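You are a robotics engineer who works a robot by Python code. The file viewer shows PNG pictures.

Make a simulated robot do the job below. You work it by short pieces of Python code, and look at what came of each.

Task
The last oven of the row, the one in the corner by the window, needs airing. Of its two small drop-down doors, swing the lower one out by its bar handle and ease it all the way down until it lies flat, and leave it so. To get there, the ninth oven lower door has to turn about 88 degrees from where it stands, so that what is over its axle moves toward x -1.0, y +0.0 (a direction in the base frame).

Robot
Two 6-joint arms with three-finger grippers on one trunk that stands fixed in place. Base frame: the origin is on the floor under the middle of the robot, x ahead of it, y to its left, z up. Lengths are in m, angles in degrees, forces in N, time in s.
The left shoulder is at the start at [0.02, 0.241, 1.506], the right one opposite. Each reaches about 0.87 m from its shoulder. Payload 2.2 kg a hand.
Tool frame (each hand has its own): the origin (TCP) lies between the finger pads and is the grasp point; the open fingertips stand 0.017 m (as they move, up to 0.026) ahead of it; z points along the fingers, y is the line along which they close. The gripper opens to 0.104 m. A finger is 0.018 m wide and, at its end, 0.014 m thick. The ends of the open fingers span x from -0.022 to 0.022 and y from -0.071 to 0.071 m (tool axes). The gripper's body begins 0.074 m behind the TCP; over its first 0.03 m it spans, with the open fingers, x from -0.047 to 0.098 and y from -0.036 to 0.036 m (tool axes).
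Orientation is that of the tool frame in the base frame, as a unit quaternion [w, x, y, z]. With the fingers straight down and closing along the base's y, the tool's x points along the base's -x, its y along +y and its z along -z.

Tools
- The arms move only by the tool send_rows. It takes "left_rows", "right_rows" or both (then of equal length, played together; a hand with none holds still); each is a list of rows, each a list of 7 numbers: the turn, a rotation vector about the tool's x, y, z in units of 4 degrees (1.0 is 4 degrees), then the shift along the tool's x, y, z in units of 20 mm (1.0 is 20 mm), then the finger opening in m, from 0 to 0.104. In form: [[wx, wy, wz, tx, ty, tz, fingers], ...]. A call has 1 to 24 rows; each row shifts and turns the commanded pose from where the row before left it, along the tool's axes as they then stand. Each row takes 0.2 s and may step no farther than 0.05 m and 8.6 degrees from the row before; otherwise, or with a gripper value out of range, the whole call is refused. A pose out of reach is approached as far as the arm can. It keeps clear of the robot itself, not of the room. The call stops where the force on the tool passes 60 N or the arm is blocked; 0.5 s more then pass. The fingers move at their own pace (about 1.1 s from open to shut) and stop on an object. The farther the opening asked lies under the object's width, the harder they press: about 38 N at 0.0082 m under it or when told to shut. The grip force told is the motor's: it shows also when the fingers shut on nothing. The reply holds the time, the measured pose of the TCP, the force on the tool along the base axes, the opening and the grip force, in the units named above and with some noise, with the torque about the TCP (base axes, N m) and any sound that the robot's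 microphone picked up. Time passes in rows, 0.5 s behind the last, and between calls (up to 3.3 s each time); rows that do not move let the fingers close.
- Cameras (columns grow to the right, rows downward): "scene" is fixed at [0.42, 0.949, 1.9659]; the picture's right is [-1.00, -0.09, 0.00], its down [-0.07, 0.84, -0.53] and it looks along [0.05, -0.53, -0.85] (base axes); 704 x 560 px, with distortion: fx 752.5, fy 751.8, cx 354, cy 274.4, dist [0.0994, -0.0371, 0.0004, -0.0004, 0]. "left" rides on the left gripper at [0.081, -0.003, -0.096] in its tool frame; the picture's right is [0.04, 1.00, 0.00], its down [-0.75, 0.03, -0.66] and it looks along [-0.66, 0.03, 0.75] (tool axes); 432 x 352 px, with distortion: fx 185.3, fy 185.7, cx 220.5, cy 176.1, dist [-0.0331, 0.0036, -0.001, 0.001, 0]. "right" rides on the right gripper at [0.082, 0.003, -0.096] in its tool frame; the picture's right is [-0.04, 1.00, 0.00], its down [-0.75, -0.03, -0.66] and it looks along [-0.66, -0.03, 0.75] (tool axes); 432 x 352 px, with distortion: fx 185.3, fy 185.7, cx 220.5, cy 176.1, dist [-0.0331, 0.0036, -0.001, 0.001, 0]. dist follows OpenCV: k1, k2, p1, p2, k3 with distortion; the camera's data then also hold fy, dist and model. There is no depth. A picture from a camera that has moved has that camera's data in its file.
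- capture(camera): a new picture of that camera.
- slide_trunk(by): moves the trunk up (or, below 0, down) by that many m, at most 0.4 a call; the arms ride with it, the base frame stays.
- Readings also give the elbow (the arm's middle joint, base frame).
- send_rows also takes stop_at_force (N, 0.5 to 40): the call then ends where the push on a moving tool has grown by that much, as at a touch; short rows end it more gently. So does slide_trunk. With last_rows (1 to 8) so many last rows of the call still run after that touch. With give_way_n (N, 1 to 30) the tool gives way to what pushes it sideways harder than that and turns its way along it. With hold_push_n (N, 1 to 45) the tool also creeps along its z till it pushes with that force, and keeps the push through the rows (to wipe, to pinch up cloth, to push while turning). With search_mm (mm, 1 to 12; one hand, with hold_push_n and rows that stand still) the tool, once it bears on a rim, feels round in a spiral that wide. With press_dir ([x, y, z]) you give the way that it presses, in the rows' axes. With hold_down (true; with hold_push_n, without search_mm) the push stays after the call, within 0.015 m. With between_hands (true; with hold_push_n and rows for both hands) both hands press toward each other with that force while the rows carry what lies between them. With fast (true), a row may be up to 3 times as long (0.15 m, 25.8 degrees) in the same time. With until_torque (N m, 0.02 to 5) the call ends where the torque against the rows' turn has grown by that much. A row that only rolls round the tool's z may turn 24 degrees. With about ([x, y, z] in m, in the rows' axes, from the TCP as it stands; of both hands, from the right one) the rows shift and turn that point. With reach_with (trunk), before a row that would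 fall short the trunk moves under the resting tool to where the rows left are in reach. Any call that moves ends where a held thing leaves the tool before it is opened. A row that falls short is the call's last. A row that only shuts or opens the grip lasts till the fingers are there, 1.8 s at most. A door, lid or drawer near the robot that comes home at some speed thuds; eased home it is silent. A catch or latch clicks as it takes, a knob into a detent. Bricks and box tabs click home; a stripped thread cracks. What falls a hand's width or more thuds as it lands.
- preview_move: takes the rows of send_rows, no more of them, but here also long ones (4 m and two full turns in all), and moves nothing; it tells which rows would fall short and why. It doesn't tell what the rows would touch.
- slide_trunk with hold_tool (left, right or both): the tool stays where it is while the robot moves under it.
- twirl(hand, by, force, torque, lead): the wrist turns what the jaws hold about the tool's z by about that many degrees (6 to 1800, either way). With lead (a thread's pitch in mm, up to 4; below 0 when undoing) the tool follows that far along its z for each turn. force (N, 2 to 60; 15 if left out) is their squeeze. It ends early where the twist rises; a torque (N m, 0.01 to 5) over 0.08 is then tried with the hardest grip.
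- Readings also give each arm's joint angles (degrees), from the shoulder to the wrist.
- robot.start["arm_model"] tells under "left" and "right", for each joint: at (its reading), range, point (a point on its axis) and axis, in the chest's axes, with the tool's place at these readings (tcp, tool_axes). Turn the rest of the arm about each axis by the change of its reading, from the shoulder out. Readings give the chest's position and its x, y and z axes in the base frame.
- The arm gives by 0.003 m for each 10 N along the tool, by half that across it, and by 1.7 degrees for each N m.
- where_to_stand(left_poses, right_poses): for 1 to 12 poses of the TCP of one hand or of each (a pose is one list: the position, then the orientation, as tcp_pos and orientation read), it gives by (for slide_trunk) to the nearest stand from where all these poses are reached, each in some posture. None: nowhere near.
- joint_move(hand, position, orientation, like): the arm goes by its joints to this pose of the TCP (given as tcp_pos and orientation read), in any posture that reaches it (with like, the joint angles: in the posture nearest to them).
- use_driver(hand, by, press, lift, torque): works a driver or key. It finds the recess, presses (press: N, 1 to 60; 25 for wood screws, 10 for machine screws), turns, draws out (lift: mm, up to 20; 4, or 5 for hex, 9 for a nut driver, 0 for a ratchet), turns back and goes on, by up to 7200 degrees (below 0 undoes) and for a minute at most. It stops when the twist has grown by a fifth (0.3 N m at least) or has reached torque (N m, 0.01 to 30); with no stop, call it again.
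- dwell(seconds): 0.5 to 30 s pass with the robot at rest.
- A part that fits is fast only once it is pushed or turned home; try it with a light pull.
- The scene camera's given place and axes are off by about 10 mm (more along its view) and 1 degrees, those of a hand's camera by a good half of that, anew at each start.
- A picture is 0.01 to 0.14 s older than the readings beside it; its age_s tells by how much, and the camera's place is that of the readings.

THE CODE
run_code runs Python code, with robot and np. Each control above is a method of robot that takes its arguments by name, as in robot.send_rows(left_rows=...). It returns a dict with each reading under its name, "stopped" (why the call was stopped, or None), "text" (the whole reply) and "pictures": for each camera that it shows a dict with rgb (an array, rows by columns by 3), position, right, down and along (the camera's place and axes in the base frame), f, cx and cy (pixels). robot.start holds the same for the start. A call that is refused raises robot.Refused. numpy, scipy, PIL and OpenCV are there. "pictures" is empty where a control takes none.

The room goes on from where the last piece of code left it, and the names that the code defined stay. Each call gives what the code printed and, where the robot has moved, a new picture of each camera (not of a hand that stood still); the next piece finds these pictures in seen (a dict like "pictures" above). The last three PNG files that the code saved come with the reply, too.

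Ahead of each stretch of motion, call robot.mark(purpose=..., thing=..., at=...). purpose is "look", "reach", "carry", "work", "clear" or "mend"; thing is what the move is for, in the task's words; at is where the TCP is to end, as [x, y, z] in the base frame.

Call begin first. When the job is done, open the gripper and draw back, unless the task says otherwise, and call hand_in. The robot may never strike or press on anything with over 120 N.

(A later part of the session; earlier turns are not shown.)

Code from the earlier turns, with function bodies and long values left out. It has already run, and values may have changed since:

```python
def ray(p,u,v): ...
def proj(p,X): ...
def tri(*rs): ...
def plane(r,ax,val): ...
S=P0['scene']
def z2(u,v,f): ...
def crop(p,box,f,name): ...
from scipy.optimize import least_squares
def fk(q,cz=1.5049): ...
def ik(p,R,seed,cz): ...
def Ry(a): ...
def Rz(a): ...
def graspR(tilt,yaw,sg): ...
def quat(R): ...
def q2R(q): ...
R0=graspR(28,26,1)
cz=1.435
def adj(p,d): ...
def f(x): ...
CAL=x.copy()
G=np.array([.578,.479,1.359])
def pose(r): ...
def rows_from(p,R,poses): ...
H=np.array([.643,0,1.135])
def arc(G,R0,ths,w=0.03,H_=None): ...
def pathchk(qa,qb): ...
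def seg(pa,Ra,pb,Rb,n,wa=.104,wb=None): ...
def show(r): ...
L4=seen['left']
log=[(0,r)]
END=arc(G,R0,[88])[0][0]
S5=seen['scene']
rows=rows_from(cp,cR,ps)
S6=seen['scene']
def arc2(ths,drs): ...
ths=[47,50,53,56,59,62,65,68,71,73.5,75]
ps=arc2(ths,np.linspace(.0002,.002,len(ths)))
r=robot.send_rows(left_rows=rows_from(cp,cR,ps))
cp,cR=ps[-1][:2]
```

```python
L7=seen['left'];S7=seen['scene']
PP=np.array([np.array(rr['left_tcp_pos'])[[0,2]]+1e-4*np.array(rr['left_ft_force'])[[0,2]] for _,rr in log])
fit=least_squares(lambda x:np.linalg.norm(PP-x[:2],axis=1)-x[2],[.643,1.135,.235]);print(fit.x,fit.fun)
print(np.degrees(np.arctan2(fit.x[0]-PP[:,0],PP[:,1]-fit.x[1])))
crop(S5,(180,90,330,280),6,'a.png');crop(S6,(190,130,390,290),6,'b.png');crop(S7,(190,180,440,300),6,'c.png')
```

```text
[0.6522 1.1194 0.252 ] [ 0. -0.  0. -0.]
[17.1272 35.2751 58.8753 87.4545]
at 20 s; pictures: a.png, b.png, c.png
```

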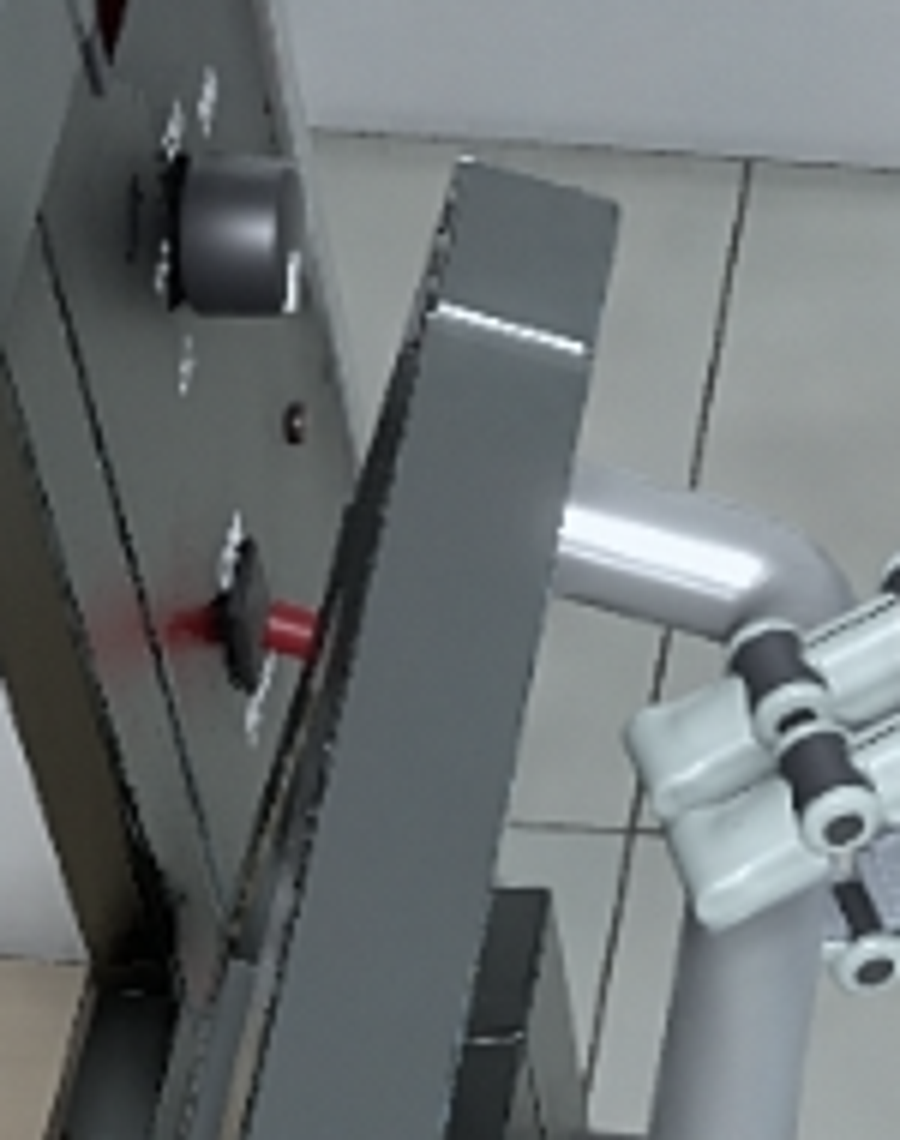

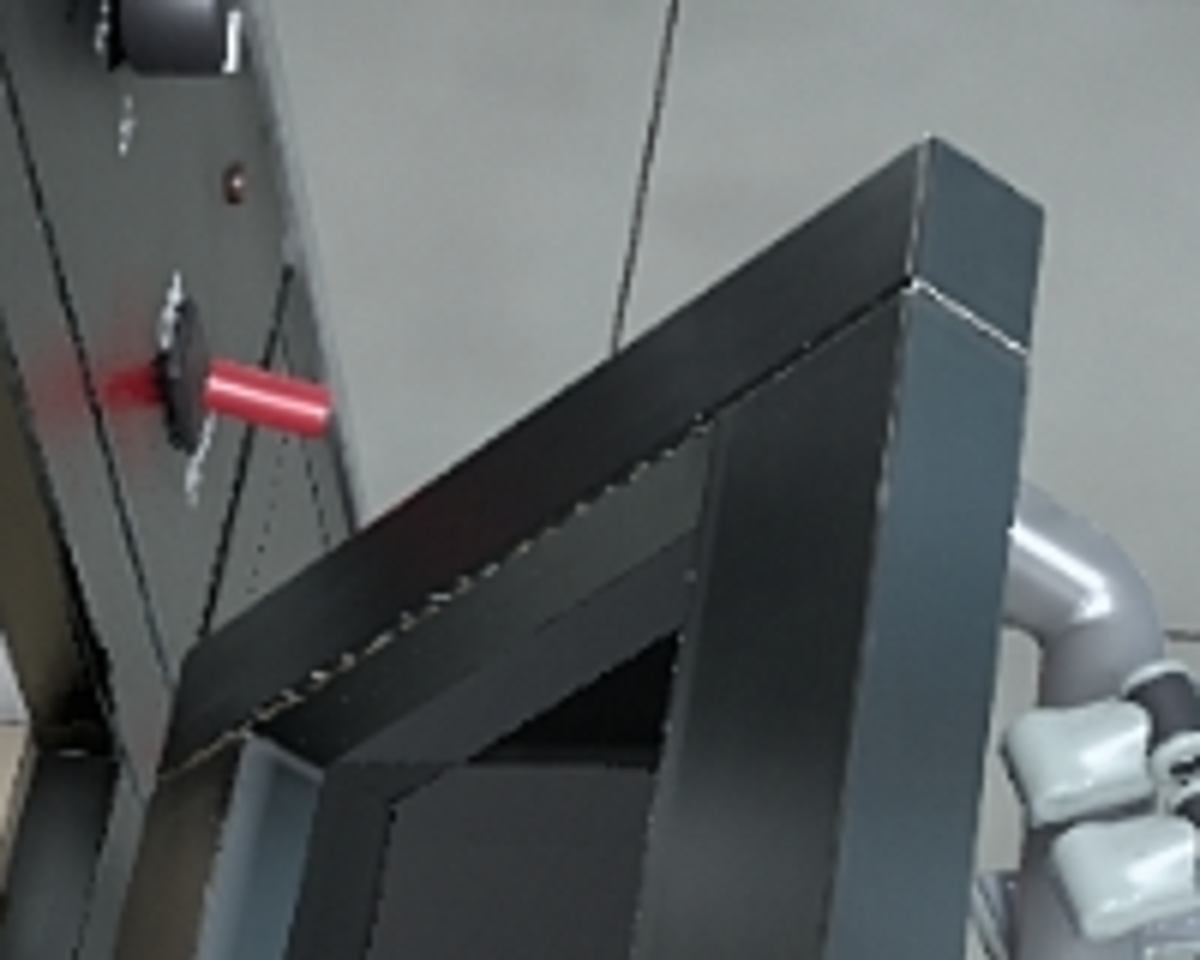

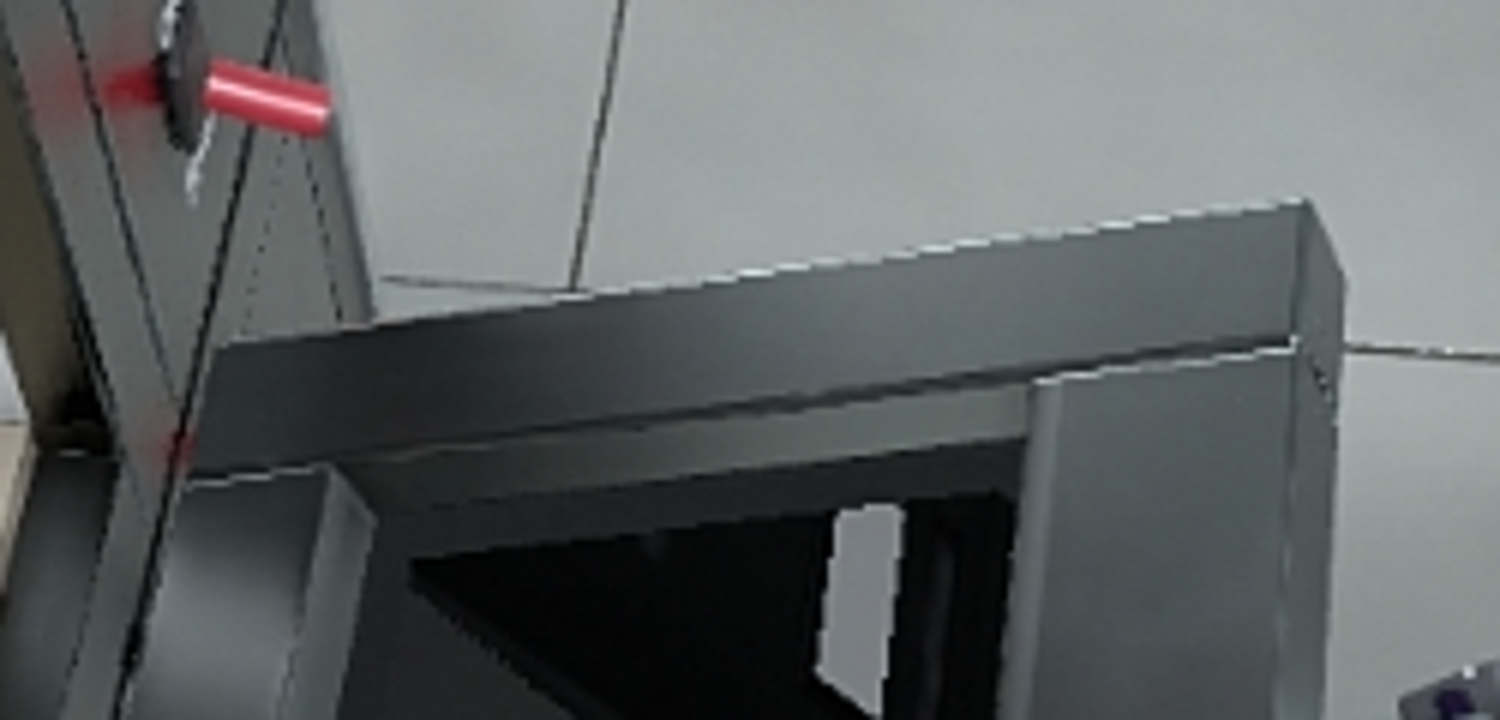

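```python
SA=adj(S,CAL[6:12])
def cp_(o,u,v,f=6):return plane(ray(SA,o[0]+u/f-.5,o[1]+v/f-.5),1,.3678)
def ang(a,b):return np.degrees(np.arctan2(a[0]-b[0],b[2]-a[2]))
a,b=cp_((190,130),185,652),cp_((190,130),930,133);print(a,b,ang(a,b))
a,b=cp_((190,180),218,345),cp_((190,180),1305,198);print(a,b,ang(a,b))
H2=np.array([.652,0,1.1195])
def A(t,rad=.2515):
    ph=np.radians(t+17.1);return np.array([H2[0]-rad*np.sin(ph),.479,H2[2]+rad*np.cos(ph)])
ts=[72,74.5,77,79.5,82,84];rads=[.247,.249,.2505,.2515,.2515,.2515];hs=[75.5,77,79,81,83,84.5]
ps=[(A(t,rd),Ry(-h)@R0,0.) for t,rd,h in zip(ts,rads,hs)]
ps2=[(A(t),Ry(-(84.5+(t-84)*.8))@R0,0.) for t in np.arange(85,93)]
print(robot.preview_move(left_rows=rows_from(cp,cR,ps+ps2))['text'])
q=r['left_joint angles']
for pp,RR,_ in ps+ps2:
    q,e=ik(pp,RR,q,cz);print(pp,q.round(0),round(e,4))
pe,Re=ps2[4][:2]
for d in([0,0,-.02],[-.015,0,-.03],[-.025,0,-.04],[-.05,0,-.045],[-.1,-.02,-.045],[-.15,-.03,-.04]):
    print(d,*[np.round(v,3) for v in ik(pe+d,Re,q,cz)])
```

```text
[0.6573 0.3678 1.1382] [0.4875 0.3678 1.3312] 41.34108425667095
[0.6493 0.3678 1.1422] [0.4099 0.3678 1.2299] 69.88057578258
every row is in reach
[0.405  0.479  1.1234] [ -11.   20.    0.   81. -133.  -68.   82.] 0.0
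[0.4031 0.479  1.1125] [ -10.   19.    0.   78. -135.  -71.   85.] 0.0
[0.4021 0.479  1.1016] [  -8.   18.    0.   73. -137.  -74.   88.] 0.0
[0.4022 0.479  1.0906] [  -5.   17.    0.   67. -139.  -78.   91.] 0.0
[0.4037 0.479  1.0797] [  -2.   16.    0.   61. -140.  -82.   95.] 0.0
[0.4052 0.479  1.0711] [   0.   15.    0.   56. -141.  -85.   97.] 0.0
[0.4061 0.479  1.0668] [   2.   15.    0.   53. -142.  -87.   99.] 0.0
[0.407  0.479  1.0625] [   3.   15.    0.   50. -142.  -89.  100.] 0.0
[0.4081 0.479  1.0582] [   5.   14.    0.   47. -143.  -91.  102.] 0.0
[0.4092 0.479  1.054 ] [   7.   14.    0.   43. -143.  -93.  103.] 0.0
[0.4104 0.479  1.0498] [   9.   14.    0.   39. -143.  -96.  105.] 0.0
[0.4116 0.479  1.0455] [  12.   13.    0.   34. -144.  -98.  107.] 0.0
[0.4129 0.479  1.0414] [  15.   13.    0.   27. -144. -102.  109.] 0.0
[0.4143 0.479  1.0372] [  21.   13.    0.   16. -144. -107.  113.] 0.0
[0, 0, -0.02] [  17.274   12.872    0.      20.639 -144.448 -103.835  111.05 ] 0.0
[-0.015, 0, -0.03] [  18.668   12.731    0.      14.582 -144.02  -107.671  113.868] 0.0
[-0.025, 0, -0.04] [  19.413   12.546    0.      10.55  -143.546 -109.815  115.823] 0.003
[-0.05, 0, -0.045] [  14.106   12.778    0.      16.986 -142.691 -109.448  114.961] 0.0
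[-0.1, -0.02, -0.045] [  -1.5     11.925    0.      40.338 -142.241 -104.444  107.865] 0.0
[-0.15, -0.03, -0.04] [ -11.391   11.778    0.      51.836 -141.535 -103.98   105.439] 0.0
at 20 s; pictures: scene
```

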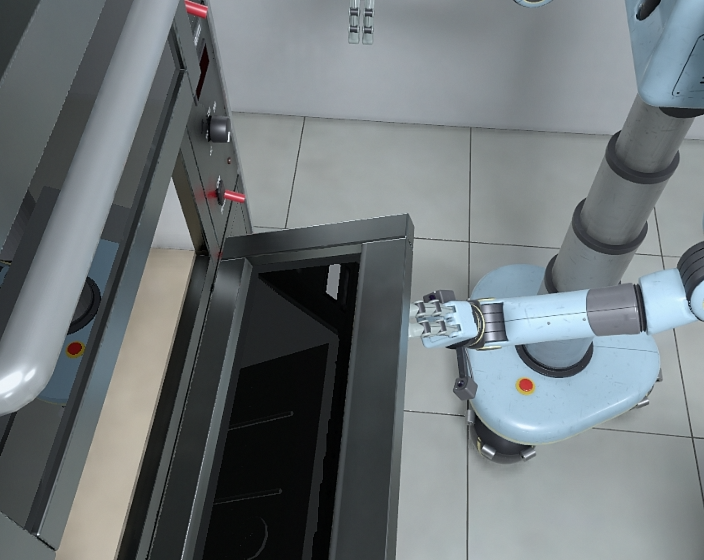

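```python
hs=[75.3,76.3,77.7,79,80.5,81.7]
ps=[(A(t,rd),Ry(-h)@R0,0.) for t,rd,h in zip(ts,rads,hs)]
robot.mark(purpose='work',thing='ninth oven lower door',at=A(89).tolist())
r=robot.send_rows(left_rows=rows_from(cp,cR,ps));show(r);log.append((84,r));cp,cR=ps[-1][:2]
def dang(r):
    p=r['left_tcp_pos'];return np.degrees(np.arctan2(H2[0]-p[0],p[2]-H2[2]))-17.1
print(dang(r))
if r['stopped'] is None and np.linalg.norm(r['left_ft_force'])<10:
    ps2=[(A(t),Ry(-(81.7+(t-84)*.6))@R0,0.) for t in np.arange(84.6,91.3,.6)]
    r=robot.send_rows(left_rows=rows_from(cp,cR,ps2),stop_at_force=6);show(r);print(dang(r))
```

```text
None {'tcp_pos': [0.4074, 0.4771, 1.0732], 'orientation': [0.603, 0.06, 0.361, 0.709], 'ft_force': [6.4, -0.7, 0.5], 'wrist_torque': [0.27, -0.18, 0.42], 'width': 0.0248, 'finger_force': 37.8, 'joint angles': [-1.2, 15.7, 0.0, 59.6, -141.0, -82.5, 94.2], 'elbow': [0.0426, 0.3346, 1.1046]} [0.0017, -0.0002, 1.4353]
['t: 21.3', "left joints allow a turn about the tool's z of: [260.0, -70.0]"]
83.61862382833422
stopped in row 8 (left hand): the force on the tool changed by as much as was asked; the commanded pose now lies on the row's line, as far along as the tool got {'tcp_pos': [0.4103, 0.4783, 1.0613], 'orientation': [0.609, 0.052, 0.35, 0.71], 'ft_force': [3.3, 2.5, 1.1], 'wrist_torque': [0.29, 0.0, 0.31], 'width': 0.0248, 'finger_force': 37.3, 'joint angles': [2.7, 14.9, 0.0, 51.7, -142.7, -87.2, 97.9], 'elbow': [0.0658, 0.3279, 1.1043]} [0.0012, -0.0001, 1.4352]
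['t: 23.3', "left joints allow a turn about the tool's z of: [270.0, -70.0]", "stopped in row 8 (left hand): the force on the tool changed by as much as was asked; the commanded pose now lies on the row's line, as far along as the tool got"]
86.43876090880755
at 23 s; pictures: scene, left
```

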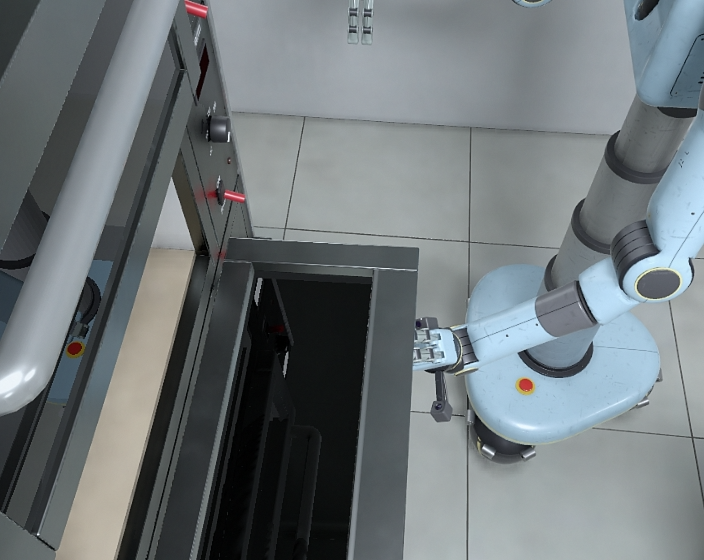

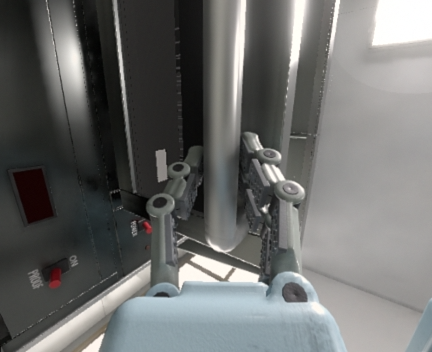

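```python
S8=seen['scene'];L8=seen['left']
def edge_angle(P,u0,u1,vf,half=5):
    g=P['rgb'].astype(float).mean(2);X=[]
    for u in range(u0,u1,3):
        v0=int(round(vf(u)));c=g[v0-half:v0+half+1,u-1:u+2].mean(1);d=-np.diff(c);k=int(np.argmax(d))
        w=np.clip(d[max(k-1,0):k+2],0,None);v=v0-half+.5+(np.arange(max(k-1,0),max(k-1,0)+len(w))@w)/w.sum()
        X.append(plane(ray(SA,u,v),1,.3678))
    X=np.array(X);m=np.polyfit(X[:,0],X[:,2],1);return 90+np.degrees(np.arctan(m[0])),np.std(np.polyval(m,X[:,0])-X[:,2]),X[0],X[-1]
print(edge_angle(S8,290,412,lambda u:237+(u-229)*11/190))
print(edge_angle(S7,290,402,lambda u:237-(u-226)*24.5/181))
# floor joint as a level reference
a,b=plane(ray(SA,286,228.3),2,0),plane(ray(SA,469,241.3),2,0);print(a,b)
a,b=plane(ray(SA,299,401.5),2,0),plane(ray(SA,465,415),2,0);print(a,b)
crop(S8,(190,190,480,320),5,'a.png');crop(L8,(80,80,330,280),5,'b.png');crop(L4,(80,80,330,280),5,'c.png')
```

```text
(np.float64(86.17274974957388), np.float64(0.0005975295271249207), array([0.5618, 0.3678, 1.1467]), array([0.4011, 0.3678, 1.1571]))
(np.float64(70.02089538151996), np.float64(0.000533229720804294), array([0.5599, 0.3678, 1.1745]), array([0.4171, 0.3678, 1.2248]))
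[ 0.7765 -0.4809  0.    ] [ 0.185  -0.4924  0.    ]
[0.6488 0.1118 0.    ] [0.1853 0.1025 0.    ]
at 23 s; pictures: a.png, b.png, c.png
```

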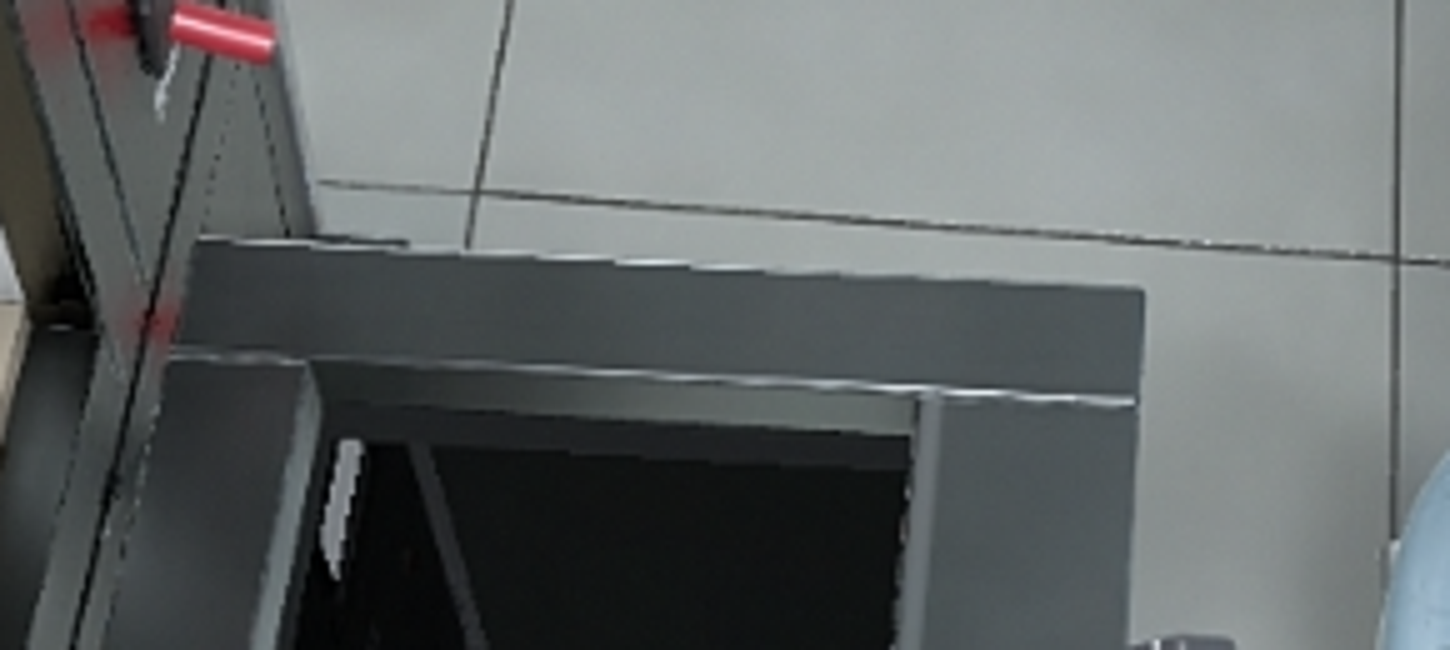

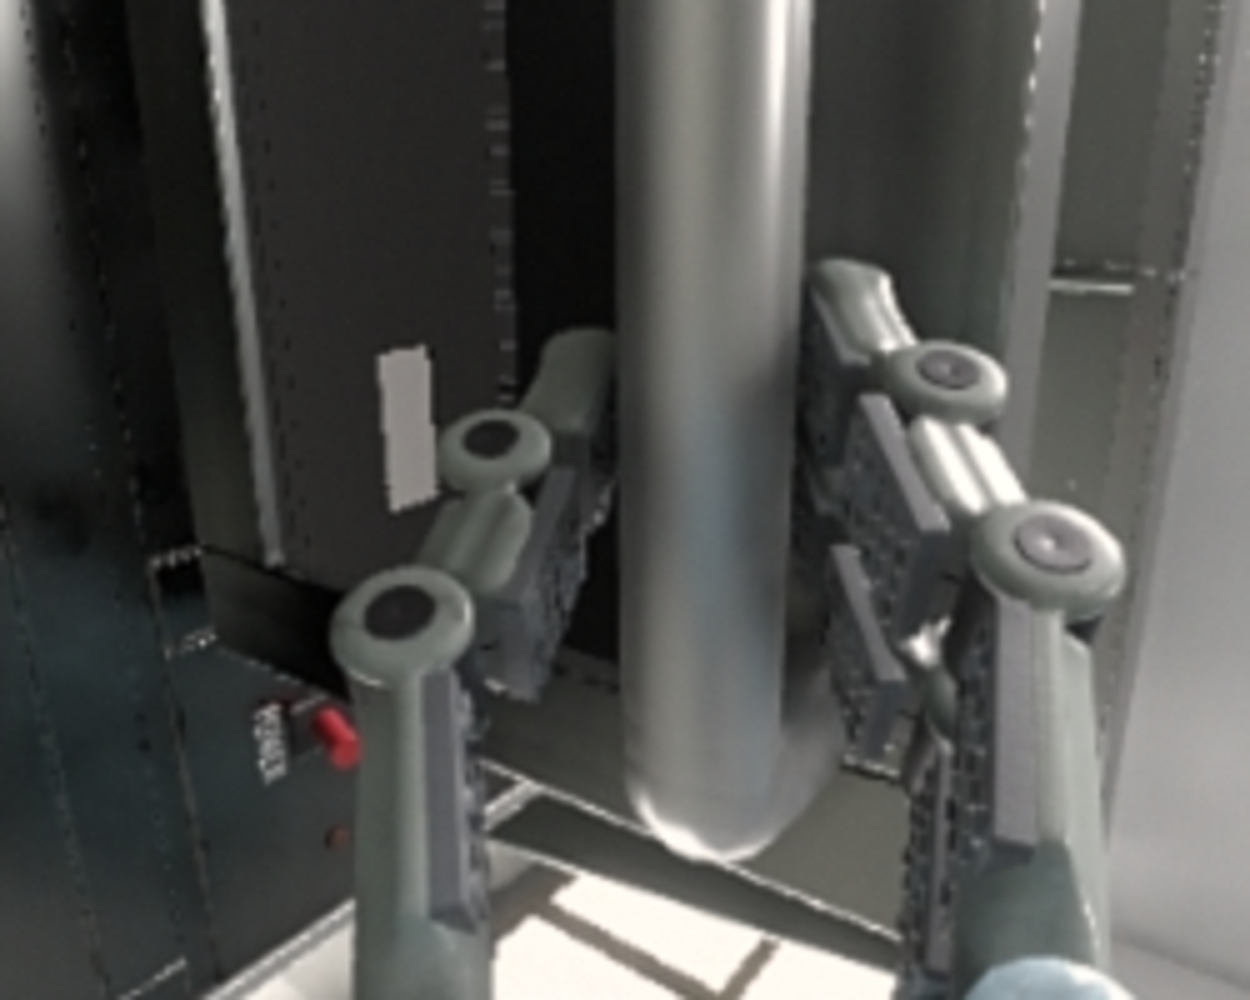

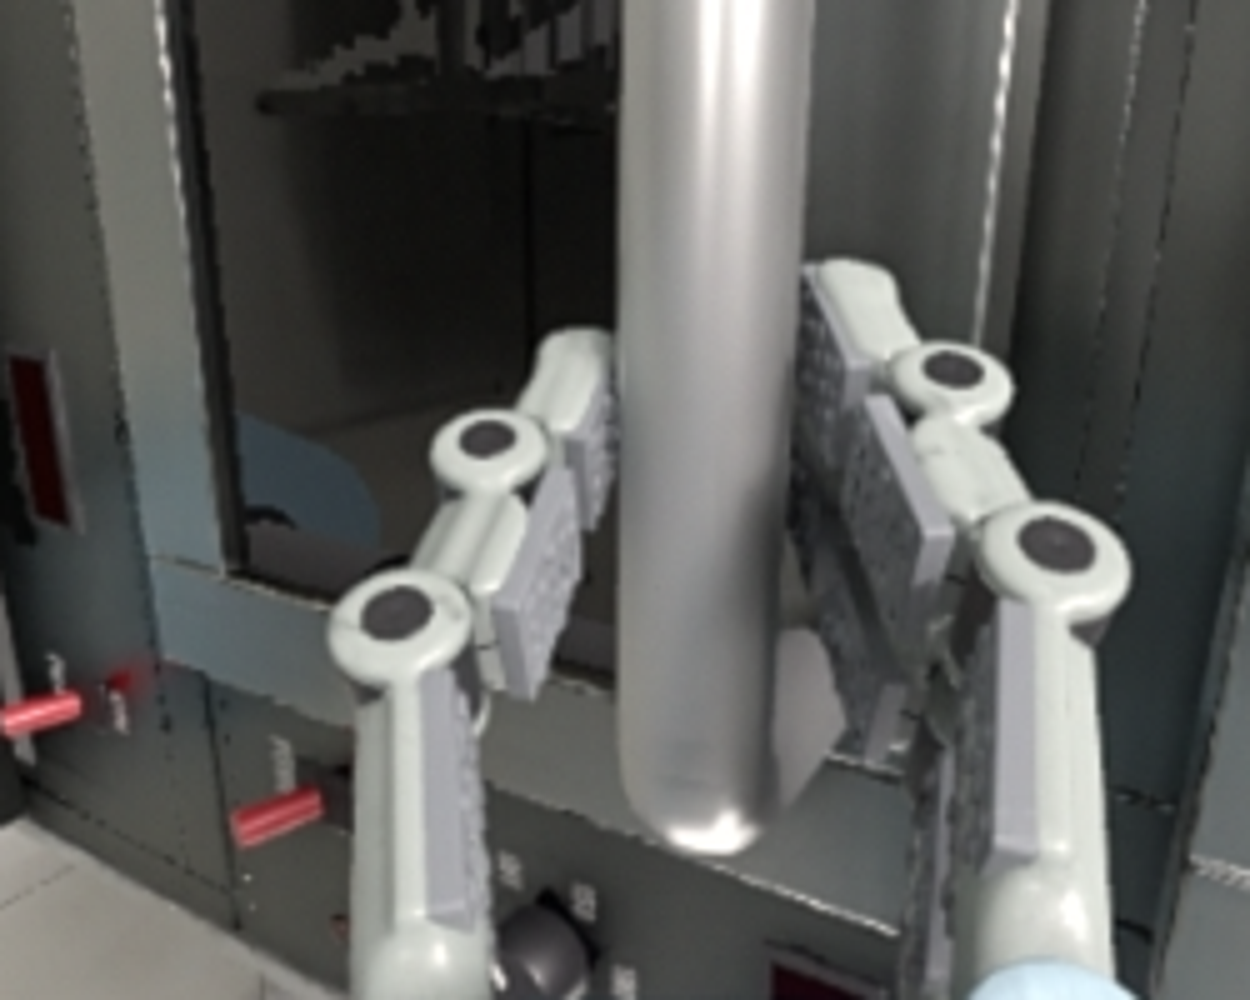

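```python
t0=86.45
hh=lambda t:Ry(-(83.2+(t-t0)*.6))@R0
ps3=[(A(t),hh(t),0.) for t in t0+np.arange(1,11)*.5]
rows=rows_from(A(t0),hh(t0),ps3)
print(robot.preview_move(left_rows=rows)['text'])
robot.mark(purpose='work',thing='ninth oven lower door',at=A(90).tolist())
r=robot.send_rows(left_rows=rows,stop_at_force=12);show(r);print(dang(r))
```

```text
every row is in reach
stopped in row 4 (left hand): the force on the tool changed by as much as was asked; the commanded pose now lies on the row's line, as far along as the tool got {'tcp_pos': [0.4106, 0.4783, 1.0611], 'orientation': [0.611, 0.05, 0.339, 0.714], 'ft_force': [-1.1, 1.2, 2.1], 'wrist_torque': [0.18, -0.02, 0.21], 'width': 0.0243, 'finger_force': 37.9, 'joint angles': [4.2, 14.8, 0.0, 49.0, -143.4, -89.2, 98.8], 'elbow': [0.0738, 0.3295, 1.1047]} [0.0013, 0.0003, 1.4344]
['t: 24.6', "left joints allow a turn about the tool's z of: [270.0, -70.0]", "stopped in row 4 (left hand): the force on the tool changed by as much as was asked; the commanded pose now lies on the row's line, as far along as the tool got"]
86.499819212956
at 25 s; pictures: scene
```

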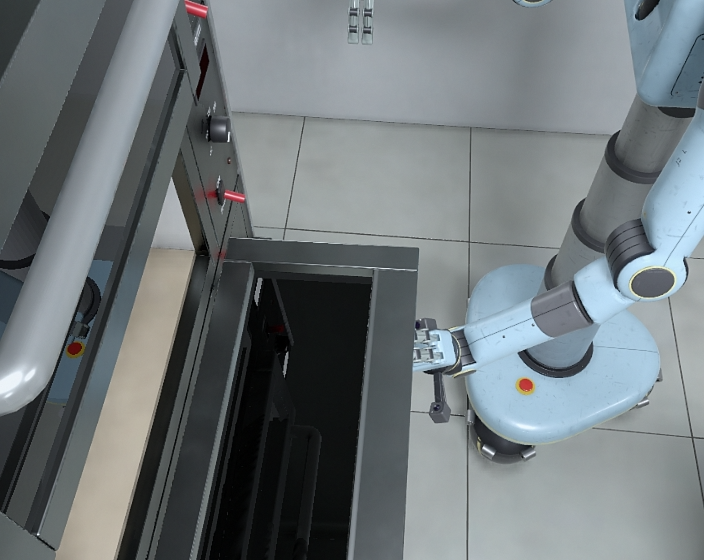

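```python
print(edge_angle(seen['scene'],290,412,lambda u:237+(u-229)*11/190)[0])
p,R=pose(r);z=R[:,2]
W=[(p,R,.046),(p-.010*z,R,.046),(p-.024*z,Ry(1.5)@R,.046),(p-.040*z,Ry(4)@R,.046),(p-.052*z+[-.008,0,0],Ry(7)@R,.05),
   (p-.060*z+[-.03,0,0],Ry(11)@R,.06),(p-.063*z+[-.06,0,0],Ry(15)@R,.075),(p-.063*z+[-.09,0,0],Ry(19)@R,.09),(p-.063*z+[-.115,0,0],Ry(22)@R,.104),(p-.063*z+[-.128,0,0],Ry(24)@R,.104)]
rows=rows_from(p,R,W);t=robot.preview_move(left_rows=rows)['text'];print(t,W[-1][0])
q=r['left_joint angles']
for pp,RR,_ in W:
    q,e=ik(pp,RR,q,cz)
print(q,fk(q,cz)[2][[3,5]])
assert t.startswith('every')
robot.mark(purpose='clear',thing='bar handle of the ninth oven lower door',at=W[-1][0].tolist())
r=robot.send_rows(left_rows=[[0,0,0,0,0,0,.046]]);show(r)
if r['left_width']>.04:
    r=robot.send_rows(left_rows=rows[1:]);show(r)
```

```text
86.17506237096154
every row is in reach [0.252  0.4517 1.0129]
[ -31.2319   16.2473    0.       79.2633 -138.9309  -75.2869   84.8769] [[-0.1252  0.3371  1.1378]
 [ 0.0918  0.362   0.9065]]
None {'tcp_pos': [0.4116, 0.4777, 1.0615], 'orientation': [0.615, 0.048, 0.342, 0.709], 'ft_force': [0.4, -0.4, 1.2], 'mean force': [0.03, 0.13, 0.24], 'wrist_torque': [-0.01, 0.0, 0.01], 'width': 0.0459, 'finger_force': 0.1, 'joint angles': [4.0, 14.8, 0.0, 49.4, -143.2, -88.8, 99.3], 'elbow': [0.0741, 0.3299, 1.1066]} [0.0016, 0.0004, 1.4345]
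['t: 25.4', "left joints allow a turn about the tool's z of: [270.0, -70.0]"]
None {'tcp_pos': [0.2526, 0.4525, 1.0134], 'orientation': [0.53, 0.197, 0.462, 0.684], 'ft_force': [-0.3, 0.4, -0.6], 'wrist_torque': [0.0, 0.02, -0.03], 'width': 0.1033, 'finger_force': 0.0, 'joint angles': [-31.5, 16.5, 0.0, 79.7, -138.7, -75.0, 85.4], 'elbow': [-0.1256, 0.3383, 1.138]} [0.0015, 0.0003, 1.4345]
['t: 27.7', "left joints allow a turn about the tool's z of: [250.0, -80.0]"]
at 28 s; pictures: scene, left
```

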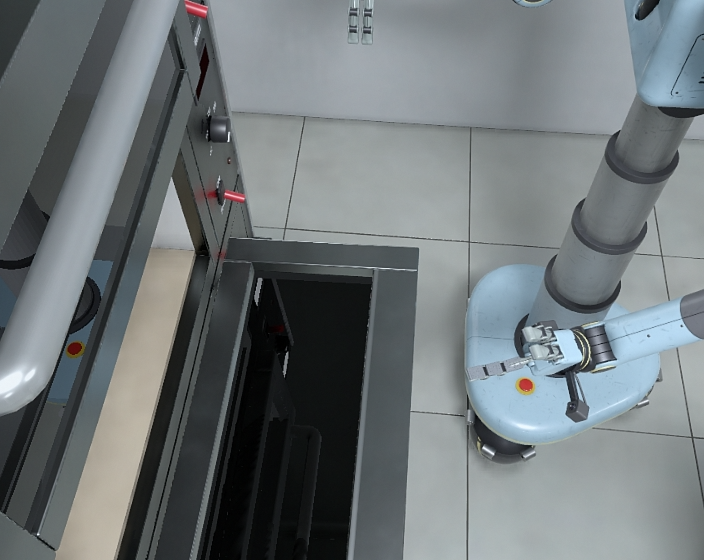

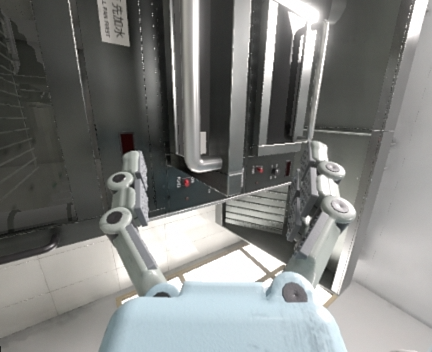

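```python
c=robot.capture(camera='scene')['pictures']['scene']
print(edge_angle(c,290,412,lambda u:237+(u-229)*11/190)[0])
```

```text
86.15866651577794
at 28 s; pictures: none, as the robot has not moved
```

Request:
hand_in()

```text
Handed in.
```

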